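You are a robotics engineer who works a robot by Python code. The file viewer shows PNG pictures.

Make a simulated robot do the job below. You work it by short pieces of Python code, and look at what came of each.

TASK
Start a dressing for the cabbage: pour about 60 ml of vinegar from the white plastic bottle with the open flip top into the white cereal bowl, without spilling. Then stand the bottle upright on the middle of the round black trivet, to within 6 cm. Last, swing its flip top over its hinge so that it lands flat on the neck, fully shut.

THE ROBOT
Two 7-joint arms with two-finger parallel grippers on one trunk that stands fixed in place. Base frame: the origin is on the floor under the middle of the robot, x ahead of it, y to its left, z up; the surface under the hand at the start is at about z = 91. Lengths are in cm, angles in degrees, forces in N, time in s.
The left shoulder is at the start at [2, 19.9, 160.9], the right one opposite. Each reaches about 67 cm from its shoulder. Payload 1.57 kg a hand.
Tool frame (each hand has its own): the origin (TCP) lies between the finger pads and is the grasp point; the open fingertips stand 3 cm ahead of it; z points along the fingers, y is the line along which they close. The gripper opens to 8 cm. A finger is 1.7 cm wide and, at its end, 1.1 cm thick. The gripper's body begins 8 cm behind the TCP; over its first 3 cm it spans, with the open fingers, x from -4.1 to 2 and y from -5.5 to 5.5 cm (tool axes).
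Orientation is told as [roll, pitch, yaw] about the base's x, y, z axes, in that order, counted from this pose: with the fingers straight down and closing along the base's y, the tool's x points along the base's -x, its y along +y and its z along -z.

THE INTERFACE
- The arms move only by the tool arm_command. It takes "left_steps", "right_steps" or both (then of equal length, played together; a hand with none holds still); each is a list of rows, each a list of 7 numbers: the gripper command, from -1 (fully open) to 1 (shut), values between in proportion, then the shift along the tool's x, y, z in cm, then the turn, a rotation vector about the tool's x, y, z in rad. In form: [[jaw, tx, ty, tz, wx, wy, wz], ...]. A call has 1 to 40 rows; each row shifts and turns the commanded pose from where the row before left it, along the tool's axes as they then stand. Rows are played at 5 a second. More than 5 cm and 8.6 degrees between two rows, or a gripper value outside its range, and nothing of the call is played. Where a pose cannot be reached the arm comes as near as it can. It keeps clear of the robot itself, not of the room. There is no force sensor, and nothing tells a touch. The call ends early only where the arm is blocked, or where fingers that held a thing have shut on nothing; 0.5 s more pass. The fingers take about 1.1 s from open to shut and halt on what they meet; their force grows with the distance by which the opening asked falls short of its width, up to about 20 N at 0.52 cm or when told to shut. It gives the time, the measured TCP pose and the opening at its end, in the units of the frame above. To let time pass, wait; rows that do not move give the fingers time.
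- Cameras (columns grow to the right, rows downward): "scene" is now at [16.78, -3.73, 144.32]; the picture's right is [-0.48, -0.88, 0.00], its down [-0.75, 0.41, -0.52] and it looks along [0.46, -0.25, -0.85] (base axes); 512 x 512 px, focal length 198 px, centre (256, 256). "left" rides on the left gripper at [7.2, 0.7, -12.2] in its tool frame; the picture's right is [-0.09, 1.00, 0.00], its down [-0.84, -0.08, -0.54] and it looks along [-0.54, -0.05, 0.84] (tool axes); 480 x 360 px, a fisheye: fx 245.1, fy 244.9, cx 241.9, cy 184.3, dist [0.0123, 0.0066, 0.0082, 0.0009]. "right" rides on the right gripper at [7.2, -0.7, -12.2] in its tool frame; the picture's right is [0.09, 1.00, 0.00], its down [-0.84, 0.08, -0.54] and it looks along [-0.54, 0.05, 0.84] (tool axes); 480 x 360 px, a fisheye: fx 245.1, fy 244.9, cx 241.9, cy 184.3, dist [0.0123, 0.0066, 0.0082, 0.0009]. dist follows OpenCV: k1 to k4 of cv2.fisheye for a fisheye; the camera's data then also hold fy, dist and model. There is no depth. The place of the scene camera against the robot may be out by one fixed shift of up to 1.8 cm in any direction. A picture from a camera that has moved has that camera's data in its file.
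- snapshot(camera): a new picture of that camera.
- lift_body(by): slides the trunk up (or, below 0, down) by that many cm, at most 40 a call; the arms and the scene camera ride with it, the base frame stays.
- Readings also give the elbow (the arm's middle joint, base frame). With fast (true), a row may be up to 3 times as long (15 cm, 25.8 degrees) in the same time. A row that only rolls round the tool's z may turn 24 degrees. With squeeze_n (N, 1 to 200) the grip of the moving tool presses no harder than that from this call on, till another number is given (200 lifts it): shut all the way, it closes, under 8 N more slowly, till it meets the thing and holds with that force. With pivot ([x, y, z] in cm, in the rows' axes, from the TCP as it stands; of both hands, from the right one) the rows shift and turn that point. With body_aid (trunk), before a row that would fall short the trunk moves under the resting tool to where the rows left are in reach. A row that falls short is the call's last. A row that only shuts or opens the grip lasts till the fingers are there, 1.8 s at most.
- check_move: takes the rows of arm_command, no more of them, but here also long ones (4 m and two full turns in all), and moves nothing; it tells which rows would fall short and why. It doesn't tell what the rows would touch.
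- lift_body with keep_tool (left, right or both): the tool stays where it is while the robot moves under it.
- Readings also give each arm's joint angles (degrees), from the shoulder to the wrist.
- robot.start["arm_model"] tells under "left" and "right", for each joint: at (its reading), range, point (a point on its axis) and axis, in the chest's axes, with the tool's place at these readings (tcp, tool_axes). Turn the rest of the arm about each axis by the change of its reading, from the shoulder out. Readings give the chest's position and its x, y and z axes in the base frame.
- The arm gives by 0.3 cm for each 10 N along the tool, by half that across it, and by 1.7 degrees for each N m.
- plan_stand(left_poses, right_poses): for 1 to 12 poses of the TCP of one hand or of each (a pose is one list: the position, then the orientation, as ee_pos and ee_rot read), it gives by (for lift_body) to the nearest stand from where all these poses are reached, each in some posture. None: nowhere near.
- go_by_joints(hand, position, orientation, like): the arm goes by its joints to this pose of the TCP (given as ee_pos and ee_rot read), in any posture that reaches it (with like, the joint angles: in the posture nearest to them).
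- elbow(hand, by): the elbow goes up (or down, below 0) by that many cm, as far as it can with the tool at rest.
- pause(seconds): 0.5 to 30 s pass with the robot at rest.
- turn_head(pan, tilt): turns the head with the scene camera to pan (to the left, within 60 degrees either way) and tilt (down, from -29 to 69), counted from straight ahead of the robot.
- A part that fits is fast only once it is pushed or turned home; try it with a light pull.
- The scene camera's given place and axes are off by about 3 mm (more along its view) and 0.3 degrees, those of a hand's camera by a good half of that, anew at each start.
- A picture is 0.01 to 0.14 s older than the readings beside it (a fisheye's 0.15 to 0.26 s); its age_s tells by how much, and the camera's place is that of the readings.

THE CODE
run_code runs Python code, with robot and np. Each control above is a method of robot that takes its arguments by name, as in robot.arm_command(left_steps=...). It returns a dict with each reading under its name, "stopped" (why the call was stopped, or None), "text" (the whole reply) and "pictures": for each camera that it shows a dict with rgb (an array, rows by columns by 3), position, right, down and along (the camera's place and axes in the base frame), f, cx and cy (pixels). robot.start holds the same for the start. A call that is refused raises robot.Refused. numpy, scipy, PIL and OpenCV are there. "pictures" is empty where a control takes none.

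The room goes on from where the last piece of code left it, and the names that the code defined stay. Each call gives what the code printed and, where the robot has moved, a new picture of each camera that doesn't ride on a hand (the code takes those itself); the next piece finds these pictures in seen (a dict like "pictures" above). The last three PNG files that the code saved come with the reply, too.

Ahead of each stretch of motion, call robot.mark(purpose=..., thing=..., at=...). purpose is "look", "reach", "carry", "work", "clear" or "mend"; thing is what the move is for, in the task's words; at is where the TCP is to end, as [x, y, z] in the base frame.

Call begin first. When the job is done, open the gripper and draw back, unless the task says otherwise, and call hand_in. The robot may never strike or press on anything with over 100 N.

Request:
begin()

```text
The code runs in /workdir/runs/start0.
time_s: 0.0
left_ee_pos: [34.85, -0.35, 148.63]
left_ee_rot: [0.0, 0.0, 0.1]
left_grip_width: 8.0
left_joint angles: [92.3, 3.4, -71.3, 75.5, 87.4, -108.7, 72.2]
left_elbow: [26.18, 18.71, 162.44]
right_ee_pos: [32.74, -33.52, 130.06]
right_ee_rot: [0.0, 0.0, 0.0]
right_grip_width: 8.01
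right_joint angles: [32.3, 57.1, -33.0, 94.5, 62.9, -95.6, 21.2]
right_elbow: [11.32, -39.02, 150.22]
trunk travel left (down, up): [-98.4, 25.6]
chest position: [-0.02, -0.01, 160.79]
chest axes: [[1.0, -0.0002, 0.0], [0.0002, 1.0, 0.0], [0.0, 0.0, 1.0]]
head pan, tilt: [-28.7, 58.7]
at 0 s; pictures: scene
```

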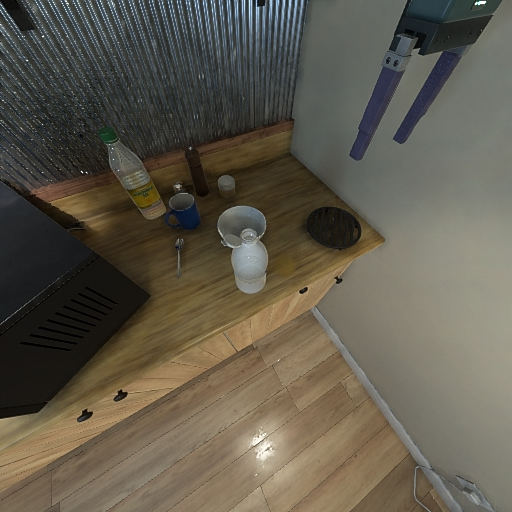

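```python
import numpy as np, cv2
from PIL import Image
s=robot.start
print(s.keys())
print(s['arm_model'])
print({k:v for k,v in s['pictures']['scene'].items() if k!='rgb'})
P0=s['pictures']['scene']
im=Image.fromarray(P0['rgb'])
im.crop((140,130,400,330)).resize((1300,1000),Image.BICUBIC).save('sc.png')
for c in ['left','right']:
    r=robot.snapshot(camera=c)
    p=r['pictures'][c]
    print({k:v for k,v in p.items() if k!='rgb'})
    globals()['P0'+c]=p
    Image.fromarray(p['rgb']).resize((1440,1080),Image.BICUBIC).save(c+'.png')
print(r)
```

```text
dict_keys(['stopped', 'text', 'time_s', 'left_ee_pos', 'left_ee_rot', 'left_grip_width', 'left_joint angles', 'left_elbow', 'right_ee_pos', 'right_ee_rot', 'right_grip_width', 'right_joint angles', 'right_elbow', 'trunk travel left (down, up)', 'chest position', 'chest axes', 'head pan, tilt', 'pictures', 'arm_model'])
{'left': {'at': [92.25, 3.35, -71.34, 75.48, 87.42, -108.75, 72.17], 'range': [[-66.0, 170.0], [-23.0, 147.0], [-147.0, 147.0], [2.0, 144.0], [-164.0, 164.0], [-115.0, 115.0], [-172.0, 172.0]], 'point': [[2.0, 13.78, 0.0], [2.0, 19.89, 0.0], [9.16, 20.31, 0.28], [25.97, 18.81, 1.78], [30.53, 13.22, 3.94], [34.91, -0.31, 8.76], [34.91, -0.31, 3.26]], 'axis': [[0.0, -1.0, 0.0], [-0.0393, 0.0, 0.9992], [-0.9975, -0.0585, -0.0392], [0.0559, -0.3193, -0.946], [-0.2916, 0.9009, -0.3214], [-0.9514, -0.3079, 0.0001], [0.0001, 0.0, 1.0]], 'slides': [False, False, False, False, False, False, False], 'tcp': [34.91, -0.31, -12.24], 'tool_axes': [[-1.0, -0.0018, 0.0001], [-0.0018, 1.0, 0.0], [-0.0001, 0.0, -1.0]]}, 'right': {'at': [32.26, 57.14, -32.97, 94.51, 62.9, -95.61, 21.19], 'range': [[-66.0, 170.0], [-23.0, 147.0], [-147.0, 147.0], [2.0, 144.0], [-164.0, 164.0], [-115.0, 115.0], [-172.0, 172.0]], 'point': [[2.0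, -13.78, 0.0], [2.0, -19.89, 0.0], [4.08, -25.92, -3.29], [11.43, -39.21, -10.82], [18.94, -38.8, -11.31], [32.86, -33.39, -9.85], [32.86, -33.39, -15.35]], 'axis': [[0.0, -1.0, 0.0], [-0.8456, 0.0, -0.5338], [0.2897, -0.84, -0.4589], [0.0839, -0.4553, 0.8864], [0.9277, 0.3604, 0.0972], [0.362, -0.9322, 0.0008], [-0.0003, -0.001, -1.0]], 'slides': [False, False, False, False, False, False, False], 'tcp': [32.86, -33.41, -30.85], 'tool_axes': [[-1.0, -0.0006, 0.0003], [-0.0006, 1.0, -0.001], [-0.0003, -0.001, -1.0]]}}
{'position': array([ 16.78,  -3.73, 144.32]), 'right': array([-0.4809, -0.8768,  0.    ]), 'down': array([-0.7492,  0.4109, -0.5196]), 'along': array([ 0.4555, -0.2498, -0.8544]), 'f': 198.3, 'cx': 256.0, 'cy': 256.0, 'age_s': 0.034}
{'position': array([ 27.83,   0.29, 161.  ]), 'right': array([8.99e-02, 9.96e-01, 1.00e-04]), 'down': array([ 0.8372, -0.0756,  0.5417]), 'along': array([ 0.5395, -0.0486, -0.8406]), 'f': 245.1, 'cx': 241.9, 'cy': 184.3, 'fy': 244.9, 'dist': array([0.0123, 0.0066, 0.0082, 0.0009]), 'model': 'fisheye', 'age_s': 0.196}
{'position': array([ 25.66, -33.97, 142.27]), 'right': array([-0.0927,  0.9957, -0.0019]), 'down': array([0.8362, 0.0788, 0.5427]), 'along': array([ 0.5405,  0.0488, -0.84  ]), 'f': 245.1, 'cx': 241.9, 'cy': 184.3, 'fy': 244.9, 'dist': array([0.0123, 0.0066, 0.0082, 0.0009]), 'model': 'fisheye', 'age_s': 0.223}
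{'stopped': None, 'text': 'taken', 'taken': '', 'pictures': {'right': {'position': array([ 25.66, -33.97, 142.27]), 'right': array([-0.0927,  0.9957, -0.0019]), 'down': array([0.8362, 0.0788, 0.5427]), 'along': array([ 0.5405,  0.0488, -0.84  ]), 'f': 245.1, 'cx': 241.9, 'cy': 184.3, 'fy': 244.9, 'dist': array([0.0123, 0.0066, 0.0082, 0.0009]), 'model': 'fisheye', 'age_s': 0.223, 'rgb': array([[[0, 0, 0],
        [0, 0, 0],
        [0, 0, 0],
        ...,
        [0, 1, 1],
        [0, 0, 1],
        [0, 0, 2]],

       [[0, 0, 0],
        [0, 0, 0],
        [0, 0, 0],
        ...,
        [0, 1, 1],
        [0, 1, 1],
        [0, 0, 1]],

       [[0, 0, 0],
        [0, 0, 0],
        [0, 1, 0],
        ...,
        [0, 0, 0],
        [0, 0, 0],
        [0, 0, 0]],

       ...,

       [[0, 0, 0],
        [0, 1, 0],
        [0, 1, 0],
        ...,
        [0, 0, 0],
        [1, 1, 1],
        [1, 0, 1]],

       [[1, 1, 0],
        [0, 0, 0],
        [0, 1, 0],
        ...,
        [0, 0, 0],
        [1, 1, 1],
        [1, 0, 0]],

       [[0, 0, 0],
        [0, 0, 0],
        [0, 0, 0],
        ...,
        [2, 1, 1],
        [1, 1, 0],
        [1, 1, 0]]], shape=(360, 480, 3), dtype=uint8)}}}
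at 0 s; pictures: sc.png, left.png, right.png
```

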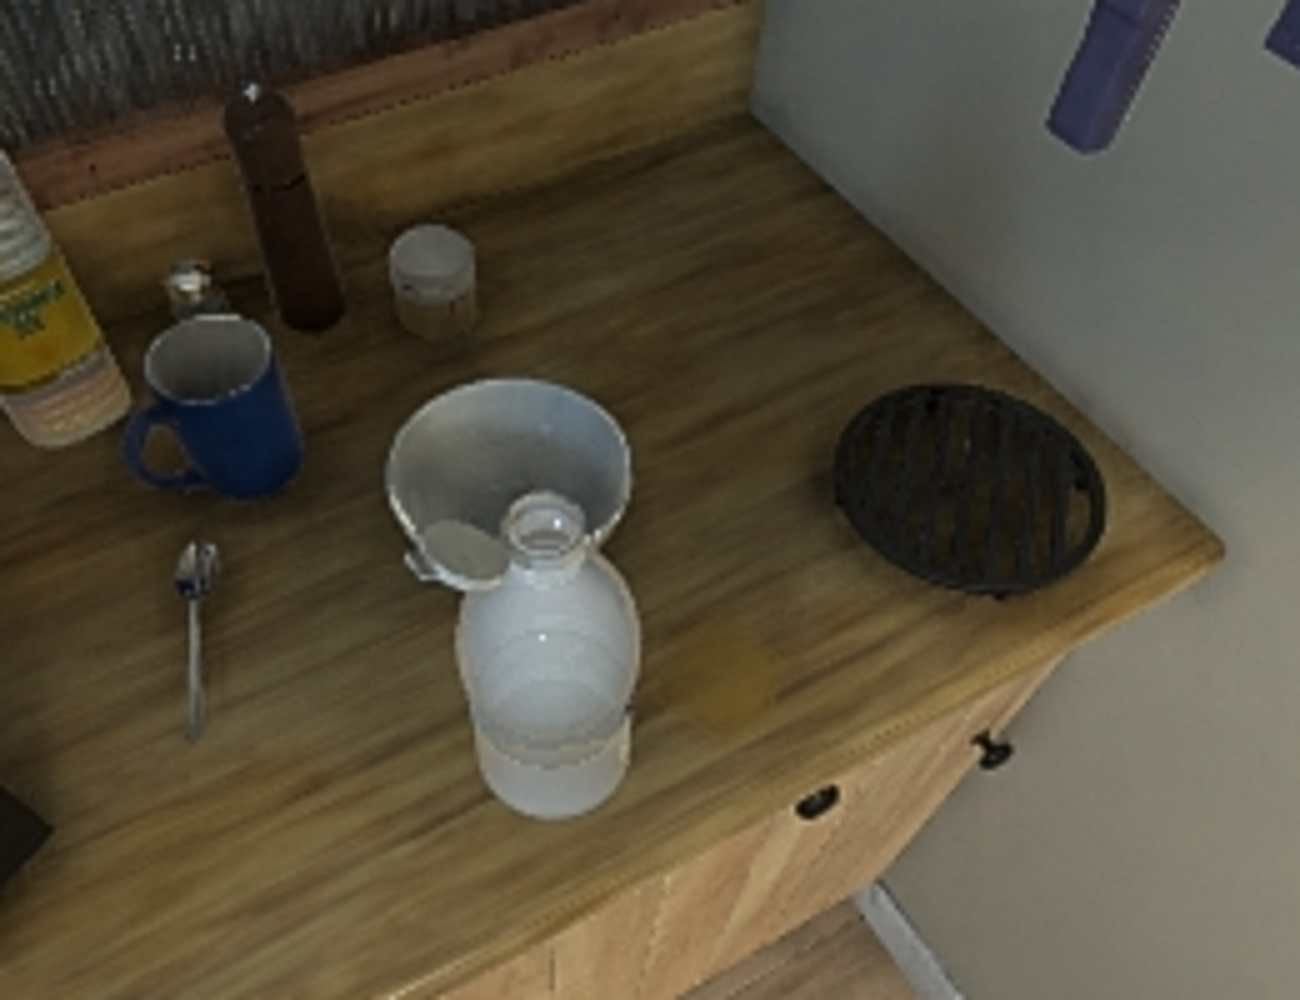

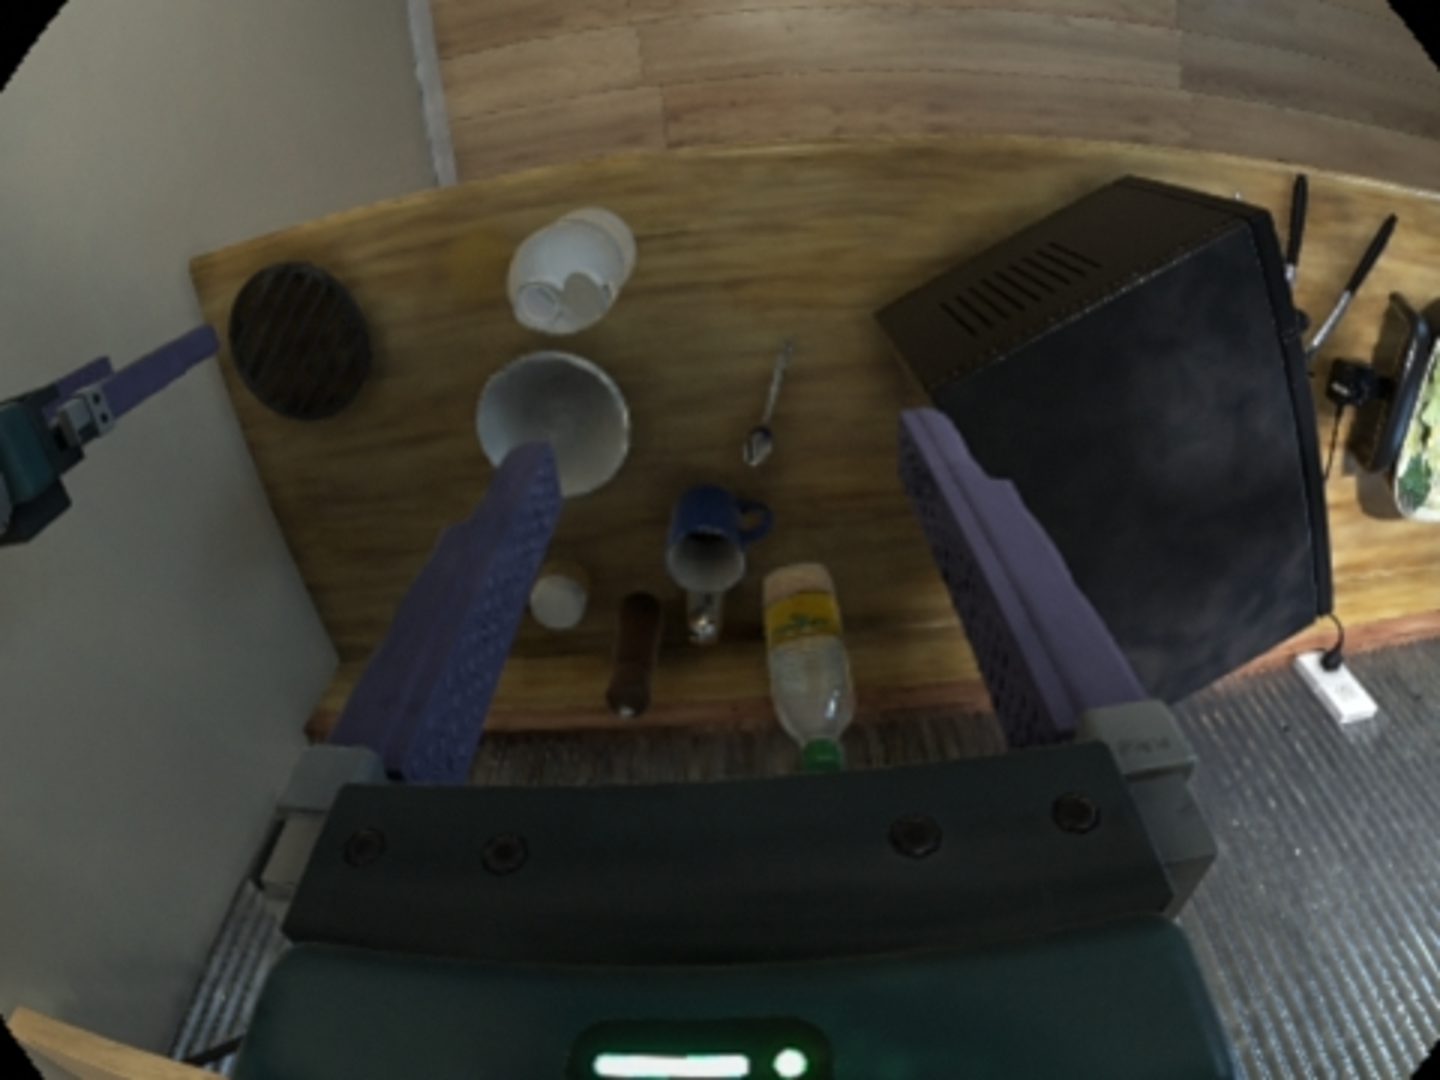

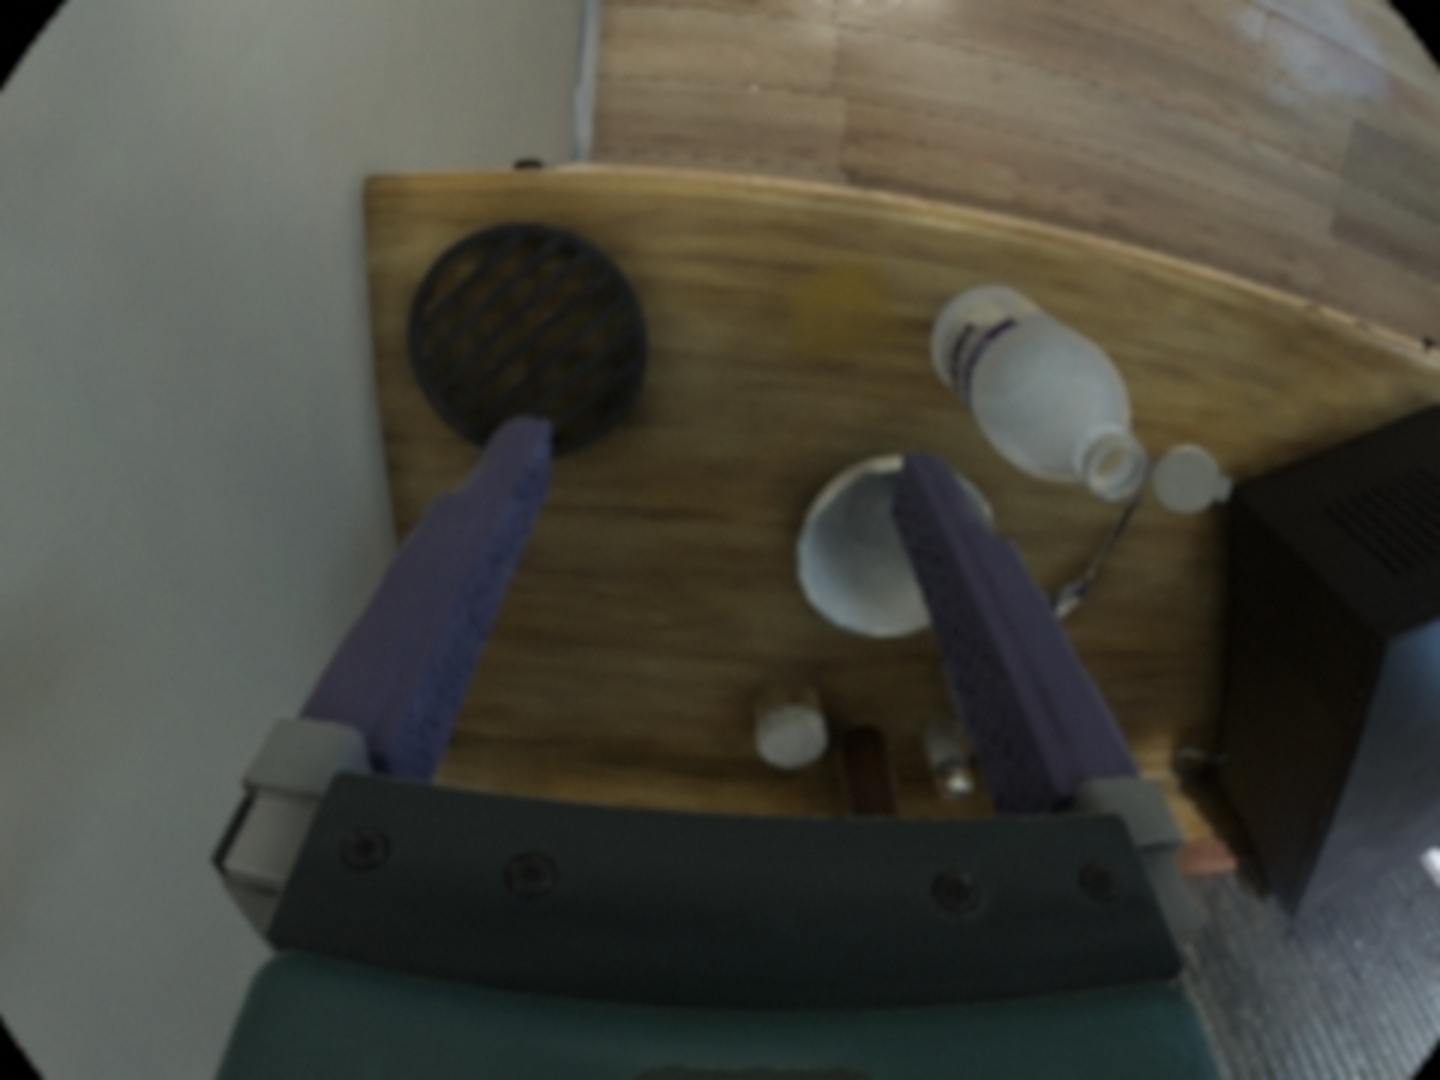

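```python
from scipy.spatial.transform import Rotation as Rot
from scipy.optimize import least_squares
def ray(p,u,v):
    if p.get('model')=='fisheye':
        K=np.array([[p['f'],0,p['cx']],[0,p['fy'],p['cy']],[0,0,1.]])
        xd=(u-p['cx'])/p['f']; yd=(v-p['cy'])/p['fy']
        td=np.hypot(xd,yd); k=p['dist']; t=td
        for i in range(20):
            f=t*(1+k[0]*t**2+k[1]*t**4+k[2]*t**6+k[3]*t**8)-td
            df=1+3*k[0]*t**2+5*k[1]*t**4+7*k[2]*t**6+9*k[3]*t**8
            t-=f/df
        d=np.array([np.sin(t)*xd/max(td,1e-9),np.sin(t)*yd/max(td,1e-9),np.cos(t)])
    else:
        d=np.array([(u-p['cx'])/p['f'],(v-p['cy'])/p['f'],1.])
    w=d[0]*np.array(p['right'])+d[1]*np.array(p['down'])+d[2]*np.array(p['along'])
    return np.array(p['position'],float),w/np.linalg.norm(w)
def proj(p,X):
    X=np.atleast_2d(X)-np.array(p['position'])
    x=X@np.array(p['right']);y=X@np.array(p['down']);z=X@np.array(p['along'])
    if p.get('model')=='fisheye':
        r=np.hypot(x,y);t=np.arctan2(r,z);k=p['dist']
        td=t*(1+k[0]*t**2+k[1]*t**4+k[2]*t**6+k[3]*t**8)
        return np.c_[p['cx']+p['f']*td*x/np.maximum(r,1e-9),p['cy']+p['fy']*td*y/np.maximum(r,1e-9)]
    return np.c_[p['cx']+p['f']*x/z,p['cy']+p['f']*y/z]
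def onz(p,u,v,z):
    o,d=ray(p,u,v); return o+d*(z-o[2])/d[2]
def tri(obs):
    A=np.zeros((3,3));b=np.zeros(3)
    for p,u,v in obs:
        o,d=ray(p,u,v);M=np.eye(3)-np.outer(d,d);A+=M;b+=M@o
    X=np.linalg.solve(A,b)
    return X,[np.round(proj(p,X)[0]-[u,v],1) for p,u,v in obs]
def crop(p,box,sc,name,pts=None,gamma=1.0,grid=10,rgb=None):
    x0,y0,x1,y1=box
    a=(p['rgb'] if rgb is None else rgb)
    a=(255*(np.clip(a,0,255)/255.)**gamma).astype(np.uint8)
    im=np.array(Image.fromarray(a).crop(box).resize(((x1-x0)*sc,(y1-y0)*sc),Image.BICUBIC))
    if grid:
        for x in range((x0//grid+1)*grid,x1,grid):
            X=int((x-x0+.5)*sc);cv2.line(im,(X,0),(X,8),(255,255,0),1);cv2.putText(im,str(x),(X-12,22),0,.4,(255,255,0),1)
        for y in range((y0//grid+1)*grid,y1,grid):
            Y=int((y-y0+.5)*sc);cv2.line(im,(0,Y),(8,Y),(255,255,0),1);cv2.putText(im,str(y),(10,Y+4),0,.4,(255,255,0),1)
    if pts is not None:
        for q in proj(p,pts):
            cv2.circle(im,(int((q[0]-x0+.5)*sc),int((q[1]-y0+.5)*sc)),1,(255,0,0),-1)
    if name: Image.fromarray(im).save(name)
    return im
crop(P0,(205,195,285,300),11,'a.png')
crop(P0left,(145,55,225,175),10,'b.png',gamma=.8)
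crop(P0right,(255,80,425,220),7,'c.png',gamma=.8)
```

```text
at 0 s; pictures: a.png, b.png, c.png
```

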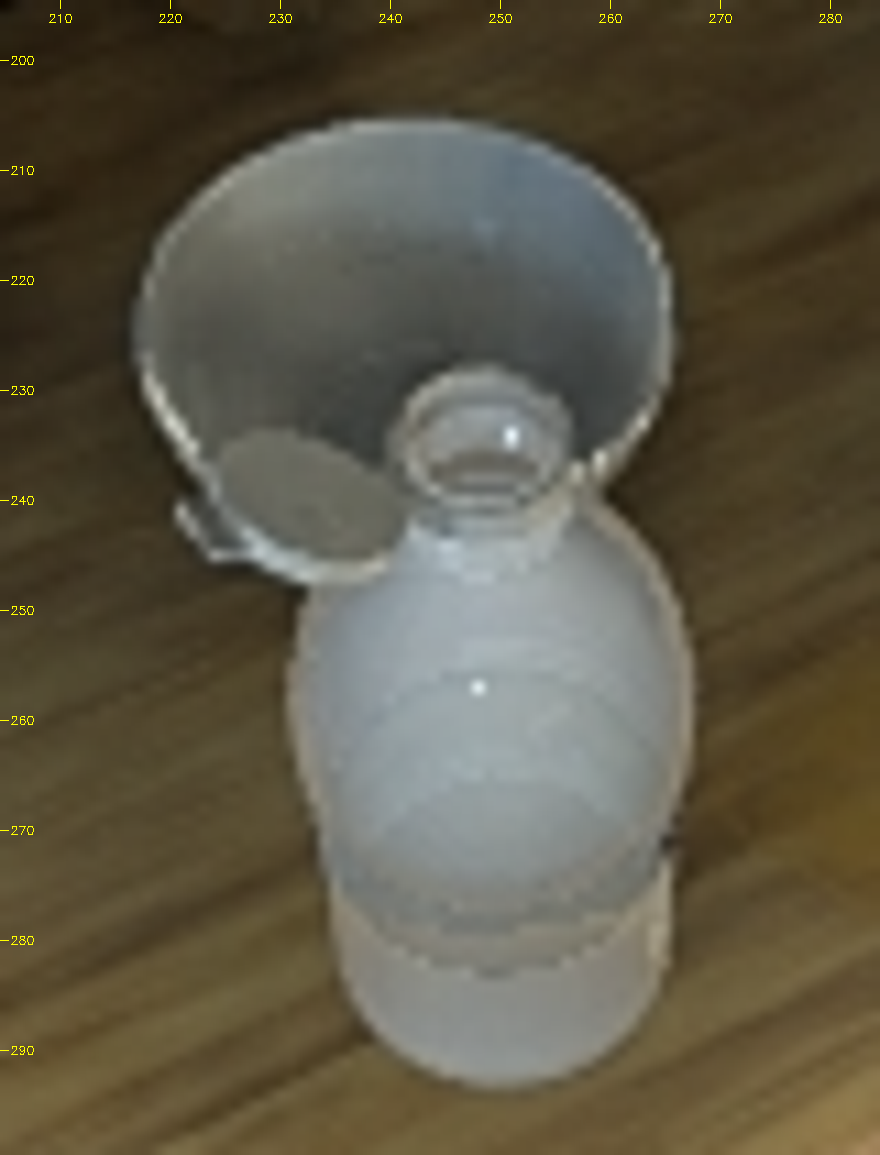

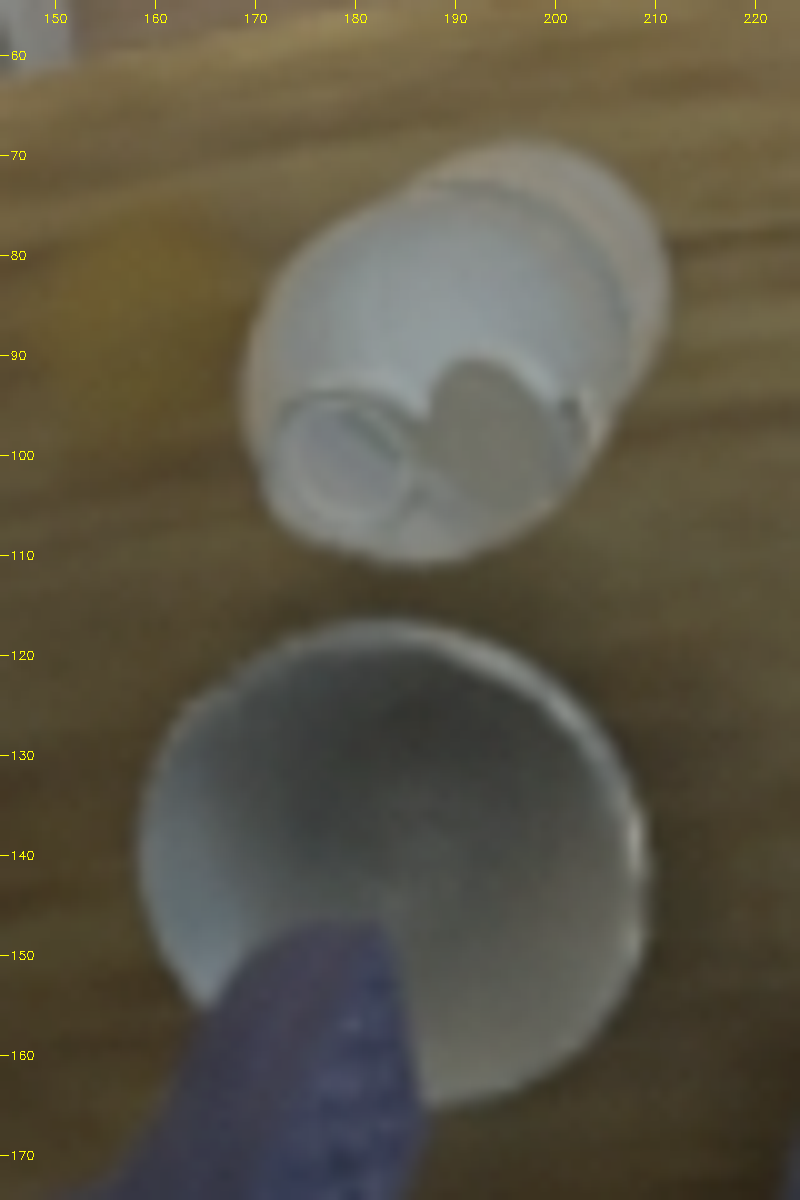

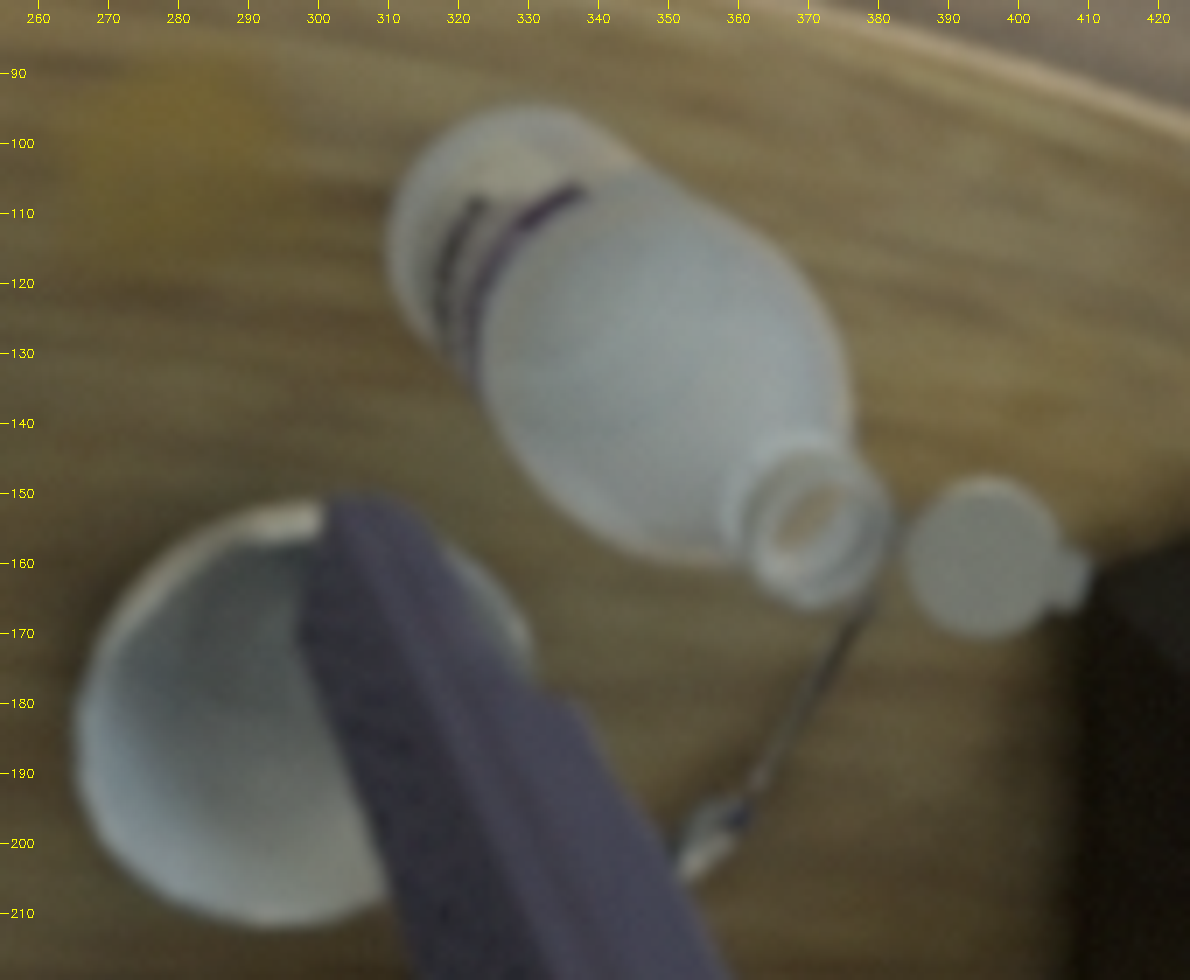

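```python
np.set_printoptions(precision=2,suppress=True,linewidth=150)
F={'mouth':((248.2,234.6),(179.2,101),(371.3,154.8)),
'lid':((231.8,239.6),(193.6,97.7),(395.2,159.3)),
'tab':((222.5,242.7),(201.5,96.5),(409,162.7)),
'bowl':((241.3,225),(183.8,140.6),(298,181.5)),
'corner':((384.5,239),(63.5,87),(121.5,59.3)),
'shaker':((226.2,180.5),(185.5,200.3),(263.2,246)),
'trivet':((333.6,227.3),(99.8,113),(175.6,113)),
'salt':((177.3,185.5),(234.5,209),(318,260)),
'spoon':((179.3,243.5),(252.3,148),(356.5,199)),
}
for k,(a,b,c) in F.items():
    X,e=tri([(P0left,*b),(P0right,*c)])
    X3,e3=tri([(P0,*a),(P0left,*b),(P0right,*c)])
    print(k,X,e,proj(P0,X)-a,'|',X3,e3)
def res(x):
    p=dict(P0);p['position']=P0['position']+x
    out=[]
    for k,(a,b,c) in F.items():
        obs=[(p,*a),(P0left,*b),(P0right,*c)]
        X,_=tri(obs)
        for q,u,v in obs: out+=list(proj(q,X)[0]-[u,v])
    return out
r=least_squares(res,np.zeros(3),loss='soft_l1');print(r.x,np.std(r.fun))
p=dict(P0);p['position']=P0['position']+r.x
for k,(a,b,c) in F.items():
    print(k,*tri([(p,*a),(P0left,*b),(P0right,*c)]))
crop(P0,(330,0,512,180),6,'a.png',pts=np.array([[32.74+dx,-33.52+dy,127.06] for dx in (-.85,.85) for dy in (-4,-5.1,4,5.1)]))
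```

```text
mouth [ 37.96 -13.51 112.09] [array([-0. ,  0.4]), array([ 0.2, -0.6])] [[-0.25  5.69]] | [ 38.01 -13.69 112.83] [array([0.3, 3. ]), array([-1.7,  1.6]), array([1.3, 1.8])]
lid [ 37.41 -10.08 113.65] [array([-0.1,  0.6]), array([ 0.3, -0.8])] [[0.97 5.06]] | [ 37.51 -10.18 114.2 ] [array([0.9, 2.8]), array([-1. ,  1.8]), array([1.3, 1.5])]
tab [ 37.11  -8.25 114.85] [array([-0. ,  0.5]), array([ 0.2, -0.7])] [[1.1  3.38]] | [ 37.2   -8.3  115.18] [array([0.9, 1.9]), array([-0.5,  1.4]), array([1. , 0.9])]
bowl [ 52.97 -18.83  96.53] [array([-0.1,  0.6]), array([ 0.3, -0.8])] [[1.19 3.47]] | [ 52.92 -18.79  97.35] [array([1. , 1.9]), array([-0.6,  1.6]), array([1.2, 1. ])]
corner [ 29.57 -60.68  88.73] [array([-0. , -0.1]), array([0. , 0.1])] [[0.03 4.97]] | [ 29.68 -58.69  91.9 ] [array([0.8, 1.6]), array([-1.3,  1. ]), array([1.8, 1.5])]
shaker [ 75.01 -23.34  95.54] [array([-0.4,  1.1]), array([ 0.7, -1.4])] [[0.47 4.06]] | [ 74.45 -23.29  96.76] [array([0.6, 2.2]), array([-1.3,  2. ]), array([1.5, 0.5])]
trivet [ 41.42 -47.18  90.85] [array([-0. ,  0.3]), array([ 0.2, -0.4])] [[-0.78  3.72]] | [ 41.16 -46.48  92.74] [array([-0. ,  1.5]), array([-1.4,  0.9]), array([1.2, 1. ])]
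salt [78.13 -6.77 97.77] [array([-0.2,  0.7]), array([ 0.4, -0.8])] [[1.   3.82]] | [77.68 -6.92 98.75] [array([0.8, 2.1]), array([-0.9,  1.5]), array([1.1, 0.8])]
spoon [59.41  0.6  92.13] [array([-0.2,  0.9]), array([ 0.4, -1. ])] [[0.14 2.92]] | [59.24  0.34 92.91] [array([0.3, 1.6]), array([-1. ,  1.6]), array([0.9, 0.1])]
[-0.65  0.24 -0.76] 0.5867706572645387
mouth [ 37.92 -13.58 112.21] [array([-0.4,  0.3]), array([-0.5,  0.5]), array([ 0.2, -0.5])]
lid [ 37.42 -10.05 113.61] [array([ 0.1, -0.1]), array([0.1, 0.6]), array([ 0.3, -0.9])]
tab [ 37.09  -8.16 114.62] [array([-0. , -1.1]), array([0.6, 0.1]), array([-0.1, -1.5])]
bowl [ 53.04 -18.76  96.49] [array([0.5, 0.1]), array([0.2, 0.8]), array([ 0.5, -0.5])]
corner [ 29.63 -59.88  89.98] [array([0.5, 0.7]), array([-0.5,  0.4]), array([0.8, 0.7])]
shaker [ 74.85 -23.33  95.88] [array([0.1, 0.6]), array([-0.7,  1.4]), array([ 0.9, -0.9])]
trivet [ 41.3  -47.04  91.34] [array([-0.4,  0.2]), array([-0.5,  0.3]), array([ 0.3, -0.3])]
salt [78.07 -6.78 97.93] [array([0.3, 0.4]), array([-0.3,  0.9]), array([ 0.5, -0.5])]
spoon [59.38  0.56 92.1 ] [array([-0.4, -0.1]), array([-0.3,  0.8]), array([ 0.3, -1.2])]
at 0 s; pictures: a.png
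```

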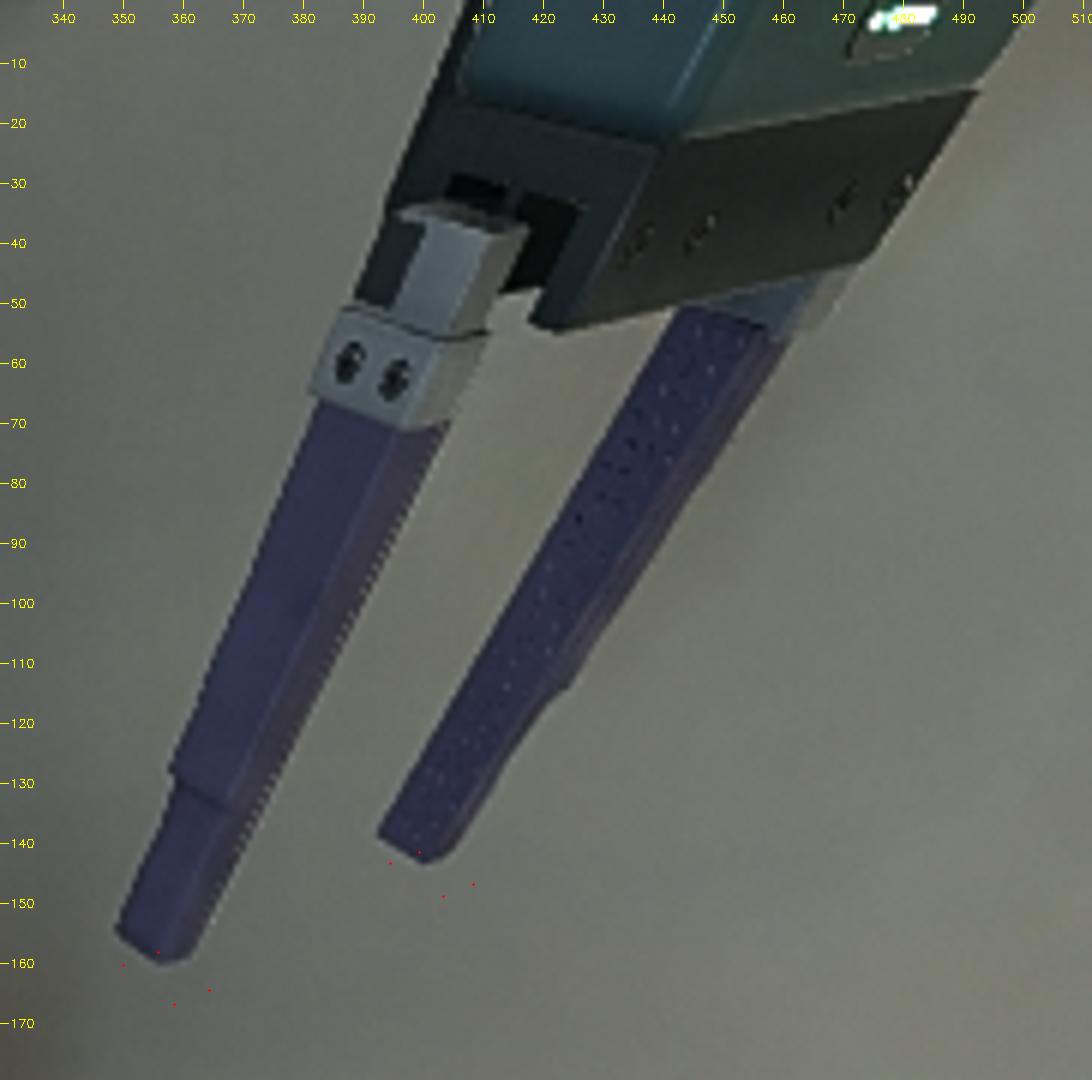

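```python
tips=[((33.59,-28.42,127.06),(348.7,154.3)),((31.89,-28.42,127.06),(356.5,160.3)),((31.89,-29.52,127.06),(361.5,158.5)),((33.59,-37.52,127.06),(392.3,138.5)),((31.89,-37.52,127.06),(400,143.8))]
def adj(p,x):
    q=dict(p);q['position']=np.array(p['position'])+x[:3]
    if len(x)>3:
        M=np.c_[p['right'],p['down'],p['along']]@Rot.from_rotvec(np.radians(x[3:6])).as_matrix()
        q['right'],q['down'],q['along']=M.T
    return q
def res(x):
    p=adj(P0,x[:6]);l=adj(P0left,np.r_[0,0,0,x[6:9]]);rr=adj(P0right,np.r_[0,0,0,x[9:12]])
    out=[]
    for k,(a,b,c) in F.items():
        obs=[(p,*a),(l,*b),(rr,*c)]
        X,_=tri(obs)
        for q,u,v in obs: out+=list((proj(q,X)[0]-[u,v])/0.5)
    for X,uv in tips: out+=list((proj(p,np.array(X))[0]-uv)/1.5)
    out+=list(x[3:6]/.3)+list(x[6:]/.2)
    return out
r=least_squares(res,np.zeros(12),loss='soft_l1');print(r.x,np.std(r.fun),r.fun[-19:-9]*1.5)
x=r.x;p=adj(P0,x[:6]);l=adj(P0left,np.r_[0,0,0,x[6:9]]);rr=adj(P0right,np.r_[0,0,0,x[9:12]])
for k,(a,b,c) in F.items():
    print(k,*tri([(p,*a),(l,*b),(rr,*c)]))
def ring(c,r,z,n=60):
    t=np.linspace(0,2*np.pi,n,endpoint=False);return np.c_[c[0]+r*np.cos(t),c[1]+r*np.sin(t),np.full(n,z)]
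c=tri([(p,*F['mouth'][0]),(l,*F['mouth'][1]),(rr,*F['mouth'][2])])[0]
pts=np.vstack([ring(c,4.1,91.3),ring(c,4.1,103.5),ring(c,1.6,c[2])])
crop(p,(205,195,285,300),11,'a.png',pts)
crop(l,(145,55,225,175),10,'b.png',pts,gamma=.8)
crop(rr,(255,80,425,220),7,'c.png',pts,gamma=.8)
```

```text
[-0.55 -0.01 -0.42 -0.18  0.15  0.13 -0.12 -0.4   0.02  0.11  0.08 -0.15] 0.6041997395749277 [-0.77  0.49 -0.12  0.81  0.71  0.32  0.2  -0.48  1.44 -0.38]
mouth [ 37.78 -13.82 112.58] [array([-0.5,  0.4]), array([-0.6, -0. ]), array([-0. ,  0.3])]
lid [ 37.29 -10.31 113.95] [array([0.1, 0.1]), array([0. , 0.1]), array([0.1, 0.1])]
tab [ 36.98  -8.42 114.93] [array([ 0. , -0.8]), array([ 0.5, -0.4]), array([-0.3, -0.5])]
bowl [ 52.67 -18.98  97.13] [array([ 0.5, -0. ]), array([0.4, 0.1]), array([0.1, 0.1])]
corner [ 29.43 -59.62  90.82] [array([0.2, 0.1]), array([0., 0.]), array([0.1, 0.2])]
shaker [ 74.14 -23.5   96.6 ] [array([-0. ,  0.4]), array([-0.4,  0.5]), array([ 0.3, -0.2])]
trivet [ 40.96 -46.89  92.22] [array([-0.5, -0.3]), array([-0.1, -0.2]), array([-0.2, -0.4])]
salt [77.36 -7.15 98.6 ] [array([0.2, 0.3]), array([0., 0.]), array([0.1, 0.3])]
spoon [58.96  0.14 92.74] [array([-0.3, -0.2]), array([-0.1,  0. ]), array([-0. , -0.4])]
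at 0 s; pictures: a.png, b.png, c.png
```

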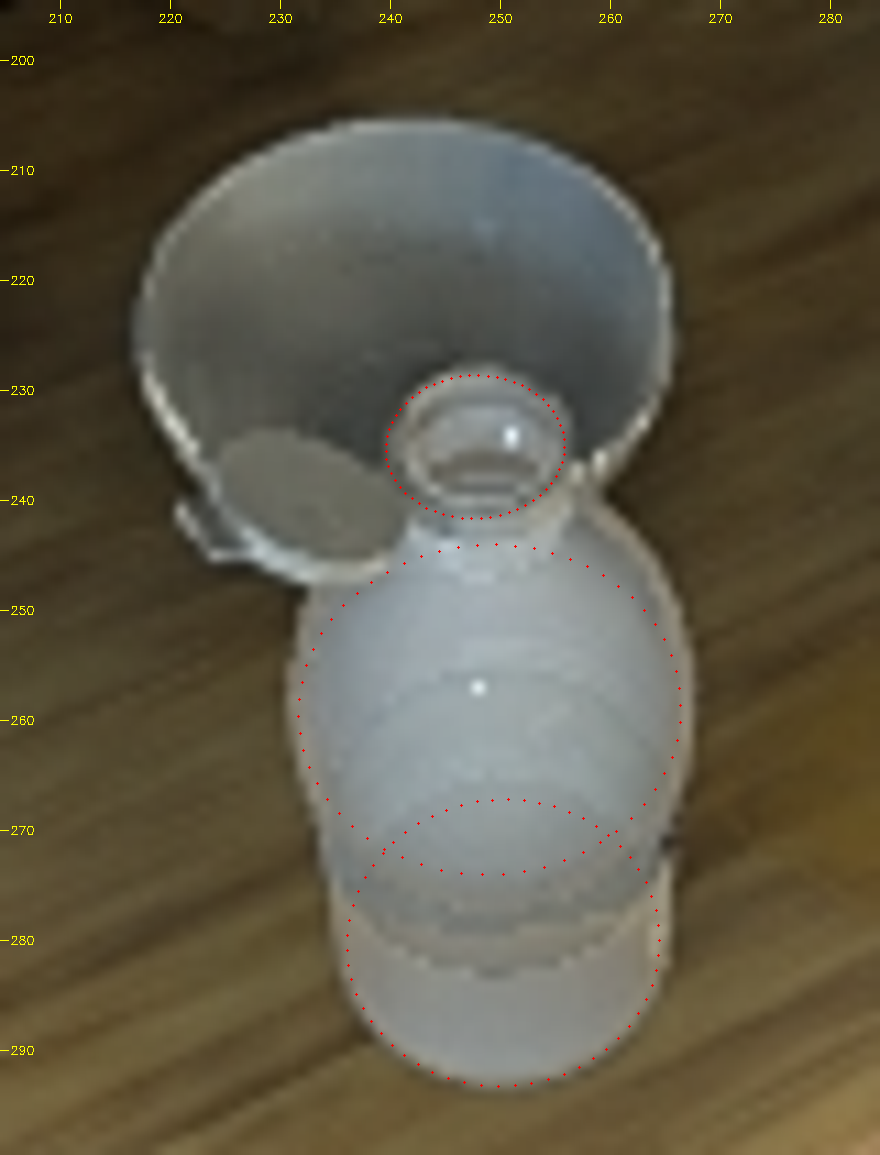

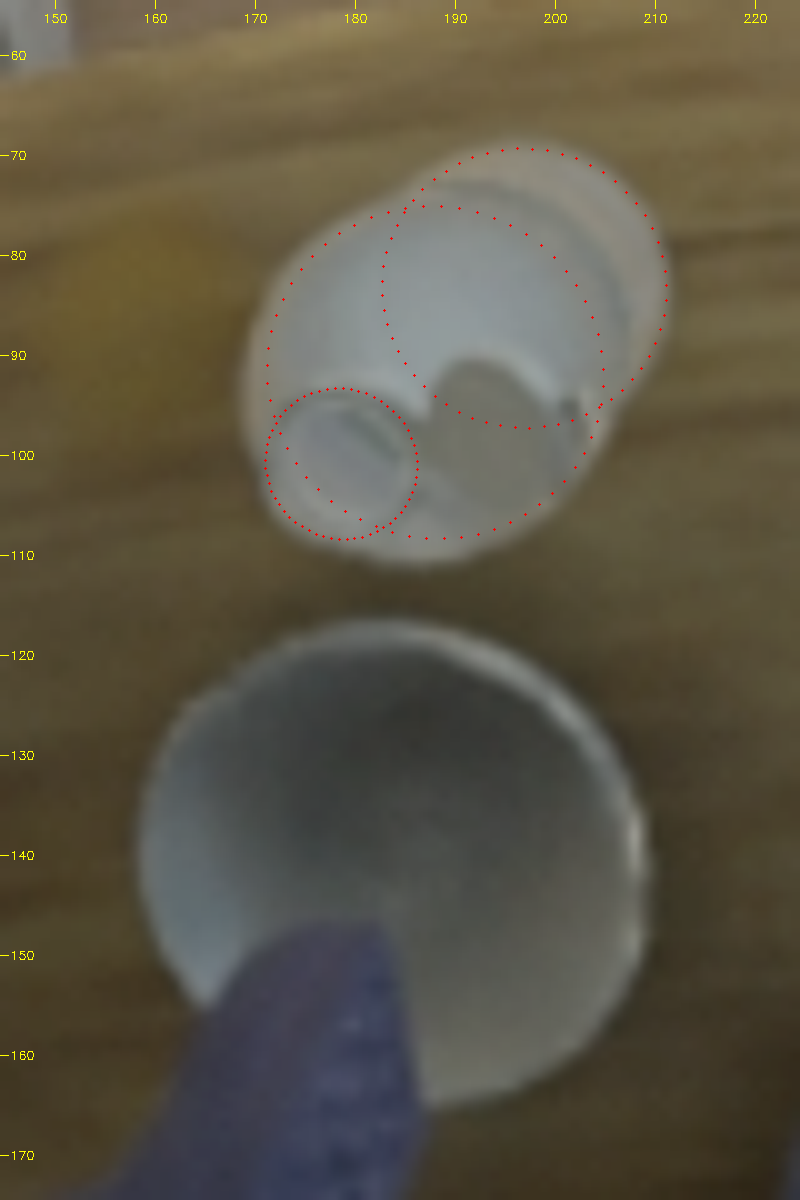

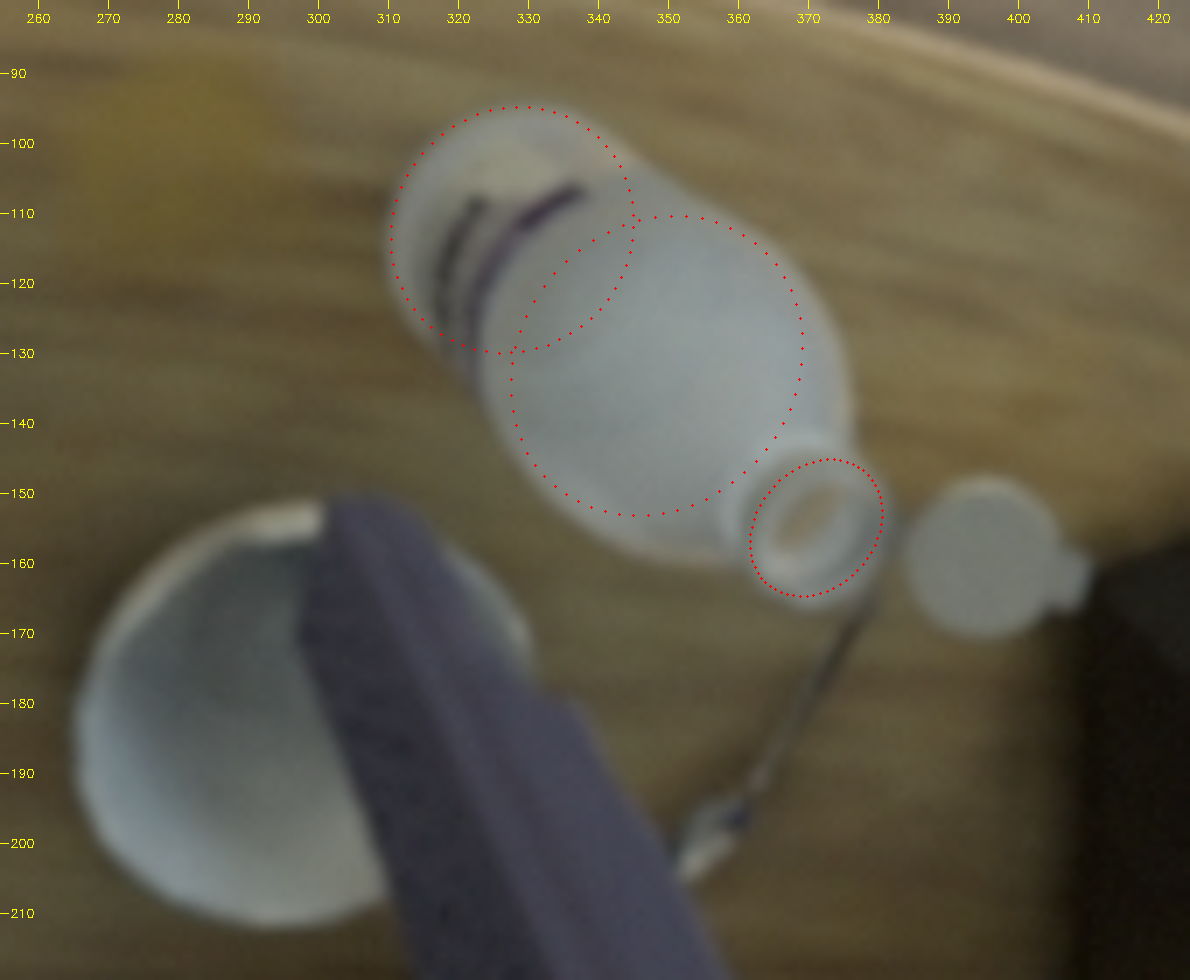

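```python
CAL=x.copy()
AM=robot.start['arm_model']
def fk(q,hand='right',cz=160.79,allp=False):
    m=AM[hand];R=np.eye(3);t=np.zeros(3);pts=[]
    for i in range(7):
        a=np.array(m['axis'][i]);a=a/np.linalg.norm(a);pt=np.array(m['point'][i])
        pts.append(R@pt+t+[0,0,cz])
        Ri=Rot.from_rotvec(a*np.radians(q[i]-m['at'][i])).as_matrix()
        t=t+R@(pt-Ri@pt);R=R@Ri
    P=R@np.array(m['tcp'])+t+[0,0,cz];Rt=R@np.array(m['tool_axes']).T
    return (P,Rt,pts) if allp else (P,Rt)
R0=np.diag([-1.,1,-1])
def rpy2R(r): return Rot.from_euler('xyz',r,degrees=True).as_matrix()@R0
def R2rpy(R): return Rot.from_matrix(R@R0).as_euler('xyz',degrees=True)
def ik(P,R,q0,hand='right',cz=160.79,w=0.002):
    rg=np.array(AM[hand]['range']);q0=np.clip(q0,rg[:,0]+1,rg[:,1]-1)
    def f(q):
        p,r=fk(q,hand,cz)
        return np.r_[p-P,20*Rot.from_matrix(r.T@R).as_rotvec(),w*(q-q0)]
    s=least_squares(f,q0,bounds=(rg[:,0],rg[:,1]),max_nfev=60)
    return s.x,np.linalg.norm(s.fun[:6])
def RV(a,deg): a=np.array(a,float);return Rot.from_rotvec(a/np.linalg.norm(a)*np.radians(deg)).as_matrix()
def side(psi,down=0,camup=True):
    z=np.array([1.,0,0]);xx=np.array([0,0,1. if camup else -1.]);R=np.c_[xx,np.cross(z,xx),z]
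    return RV([0,0,1],psi)@RV([0,1,0],down)@R
q0=np.array(robot.start['right_joint angles'])
import warnings;warnings.filterwarnings('ignore')
for cz in (145,138,132):
  for camup in (False,True):
    print('cz',cz,'camup',camup)
    q=q0.copy()
    L=[('grasp',[37.8,-13.8,101],side(30,10,camup)),('mid',[50,-10,108],RV([1,.3,0],45)@side(17,10,camup)),('pour',[50,-7,105],RV([1,.3,0],85)@side(17,10,camup)),('mid',[50,-10,108],RV([1,.3,0],45)@side(17,10,camup)),('place',[41,-47,102.5],side(-20,10,camup))]
    for n,P,R in L:
        q,e=ik(np.array(P),R,q,cz=cz);pp=fk(q,cz=cz,allp=True)[2]
        print('  ',n,np.round(q),round(e,2),'elbow',pp[3],'wrist',pp[5])
    print(robot.plan_stand(right_poses=[list(map(float,list(P)+list(R2rpy(R)))) for n,P,R in L])['text'])
print([onz(p,u,v,91) for u,v in [(150,296),(190,226),(250,318),(292,152),(100,390)]])
```

```text
cz 145 camup False
   grasp [ 11.  24. -55.  46.  29.  41.   6.] 0.01 elbow [  7.91 -27.73 123.02] wrist [ 19.89 -24.14 104.65]
   mid [ 30.  14. -57.  40.  42.  29.  45.] 0.0 elbow [ 15.05 -23.68 125.13] wrist [ 30.95 -18.48 110.5 ]
   pour [ 35.   1. -72.  13.  47.  45.  93.] 2.46 elbow [ 16.53 -17.98 125.91] wrist [ 29.97 -16.19 108.3 ]
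   mid [ 39.  -1. -75.   2.  44.  48.  63.] 0.81 elbow [ 17.68 -17.1  126.96] wrist [ 31.38 -18.64 109.52]
   place [ 23.  29. -48.  13.  60.  42.  12.] 1.27 elbow [ 12.08 -29.96 125.61] wrist [ 21.37 -39.3  107.7 ]
by: -40.0
cz 145 camup True
   grasp [  3.  -1.  17.  46. 113. -51.  44.] 0.0 elbow [  5.57 -20.25 121.2 ] wrist [ 19.89 -24.14 104.65]
   mid [ 21.  -6.  11.  40. 116. -34.  90.] 0.0 elbow [ 13.09 -18.04 123.72] wrist [ 30.95 -18.49 110.5 ]
   pour [ 31.  -7.  19.  13. 125. -46. 106.] 2.46 elbow [ 16.54 -17.96 125.92] wrist [ 29.97 -16.19 108.29]
   mid [ 22.  -6.  13.  40. 113. -35.  90.] 0.0 elbow [ 13.13 -17.8  123.77] wrist [ 30.96 -18.49 110.5 ]
   place [ 23.  20.  45.  13. 137. -41.  26.] 1.26 elbow [ 12.07 -29.97 125.6 ] wrist [ 21.37 -39.3  107.7 ]
by: -40.0
cz 138 camup False
   grasp [ -1.  36. -41.  82.  34.  20.  -4.] 0.0 elbow [  3.79 -32.42 117.53] wrist [ 19.89 -24.14 104.64]
   mid [ 19.  20. -36.  74.  55.   4.  18.] 0.0 elbow [ 11.33 -26.73 116.89] wrist [ 30.95 -18.48 110.5 ]
   pour [ 31.  16. -61.  49.  50.  31.  77.] 0.0 elbow [ 15.09 -24.32 118.3 ] wrist [ 31.23 -16.43 105.21]
   mid [ 17.  19. -33.  74.  24.   3.  46.] 0.0 elbow [ 11.   -26.15 116.57] wrist [ 30.96 -18.49 110.5 ]
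   place [-1. 26. 11. 60. 12. 13. 16.] 0.0 elbow [  4.21 -30.94 116.73] wrist [ 21.56 -39.93 106.14]
by: -40.0
cz 138 camup True
   grasp [-11.   2.   7.  82. 101. -38.  73.] 0.0 elbow [ -0.03 -21.15 114.05] wrist [ 19.89 -24.14 104.65]
   mid [ 15.  15. -27.  74. 129.  -4. 116.] 0.0 elbow [ 10.45 -25.02 116.06] wrist [ 30.95 -18.49 110.49]
   pour [ 19.   0. -13.  49. 146. -28. 120.] 0.0 elbow [ 12.16 -19.52 116.18] wrist [ 31.24 -16.43 105.21]
   mid [ 16.  16. -27.  74. 134.  -4. 111.] 0.0 elbow [ 10.51 -25.16 116.11] wrist [ 30.96 -18.49 110.5 ]
   place [  3.  16.  30.  60. 129. -17.  59.] 0.0 elbow [  5.53 -27.71 115.51] wrist [ 21.57 -39.93 106.15]
by: -40.0
cz 132 camup False
   grasp [ -9.  38. -28. 102.  35.   4.  -7.] 0.0 elbow [  1.29 -33.63 112.25] wrist [ 19.89 -24.14 104.64]
   mid [ 12.  11. -15.  91.  42. -18.  17.] 0.0 elbow [  9.38 -23.74 109.42] wrist [ 30.95 -18.48 110.5 ]
   pour [ 22.  20. -42.  74.  55.  10.  59.] 0.0 elbow [ 12.31 -26.39 111.25] wrist [ 31.23 -16.43 105.21]
   mid [ 15.  19. -25.  91.  24. -13.  44.] 0.0 elbow [ 10.22 -26.5  110.37] wrist [ 30.95 -18.49 110.5 ]
   place [-8. 28. 17. 82.  3. -3. 26.] 0.0 elbow [  1.47 -31.83 111.11] wrist [ 21.57 -39.93 106.14]
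by: -40.0
cz 132 camup True
   grasp [-15.  -1.  11. 102.  80. -41.  98.] 0.0 elbow [ -1.66 -20.02 108.21] wrist [ 19.89 -24.14 104.64]
   mid [ 13. -21.  20.  91.  50. -45. 151.] 0.0 elbow [  9.63 -12.23 110.5 ] wrist [ 30.96 -18.49 110.49]
   pour [ 16. -23.  25.  74.  71. -44. 162.] 0.0 elbow [ 10.34 -11.58 111.01] wrist [ 31.24 -16.43 105.2 ]
   mid [ 13. -19.  17.  91.  51. -43. 154.] 0.0 elbow [  9.42 -12.98 110.17] wrist [ 30.96 -18.49 110.5 ]
   place [ -1.  14.  34.  82.  69. -17. 121.] 0.0 elbow [  3.73 -26.99 109.07] wrist [ 21.57 -39.93 106.15]
by: -40.0
[array([47.02, 12.81, 91.  ]), array([65.6 , -5.24, 91.  ]), array([28.3 , -8.67, 91.  ]), array([ 84.72, -60.42,  91.  ]), array([30.53, 27.72, 91.  ])]
at 0 s; pictures: scene
```

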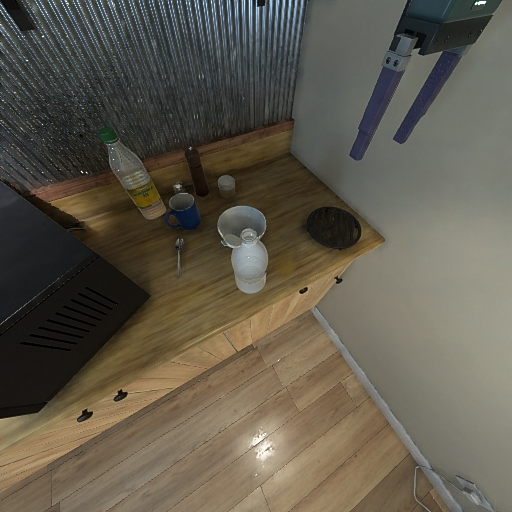

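```python
robot.mark(purpose='reach',thing='white plastic bottle',at=[32.7,-33.5,106.1])
r=robot.lift_body(by=-24)
print(r['text'])
S={}
def snap(c):
    p=robot.snapshot(camera=c)['pictures'][c]
    return p
def cal(p,c):
    if c=='scene': return adj(p,CAL[:6])
    if c=='left': return adj(p,np.r_[0,0,0,CAL[6:9]])
    return adj(p,np.r_[0,0,0,CAL[9:12]])
P1=snap('scene');P1left=snap('left');P1right=snap('right')
crop(P1,(160,60,330,250),6,'a.png')
crop(P1left,(0,0,480,360),3,'b.png',grid=20,gamma=.8)
crop(P1right,(0,0,480,360),3,'c.png',grid=20,gamma=.8)
```

```text
time_s: 3.3
left_ee_pos: [34.72, -0.3, 124.76]
left_ee_rot: [0.0, 0.0, 0.0]
left_grip_width: 8.0
left_joint angles: [92.4, 3.3, -71.1, 75.4, 87.4, -108.9, 72.1]
left_elbow: [25.96, 18.77, 138.53]
right_ee_pos: [32.8, -33.3, 106.07]
right_ee_rot: [0.0, 0.0, 0.0]
right_grip_width: 8.01
right_joint angles: [32.4, 57.4, -33.1, 94.8, 63.1, -95.7, 21.5]
right_elbow: [11.25, -39.22, 126.21]
trunk travel left (down, up): [-74.4, 49.6]
chest position: [0.06, -0.06, 136.86]
chest axes: [[1.0, 0.0, 0.0], [0.0, 1.0, 0.0], [0.0, 0.0, 1.0]]
head pan, tilt: [-28.7, 58.7]
at 3 s; pictures: scene, a.png, b.png, c.png
```

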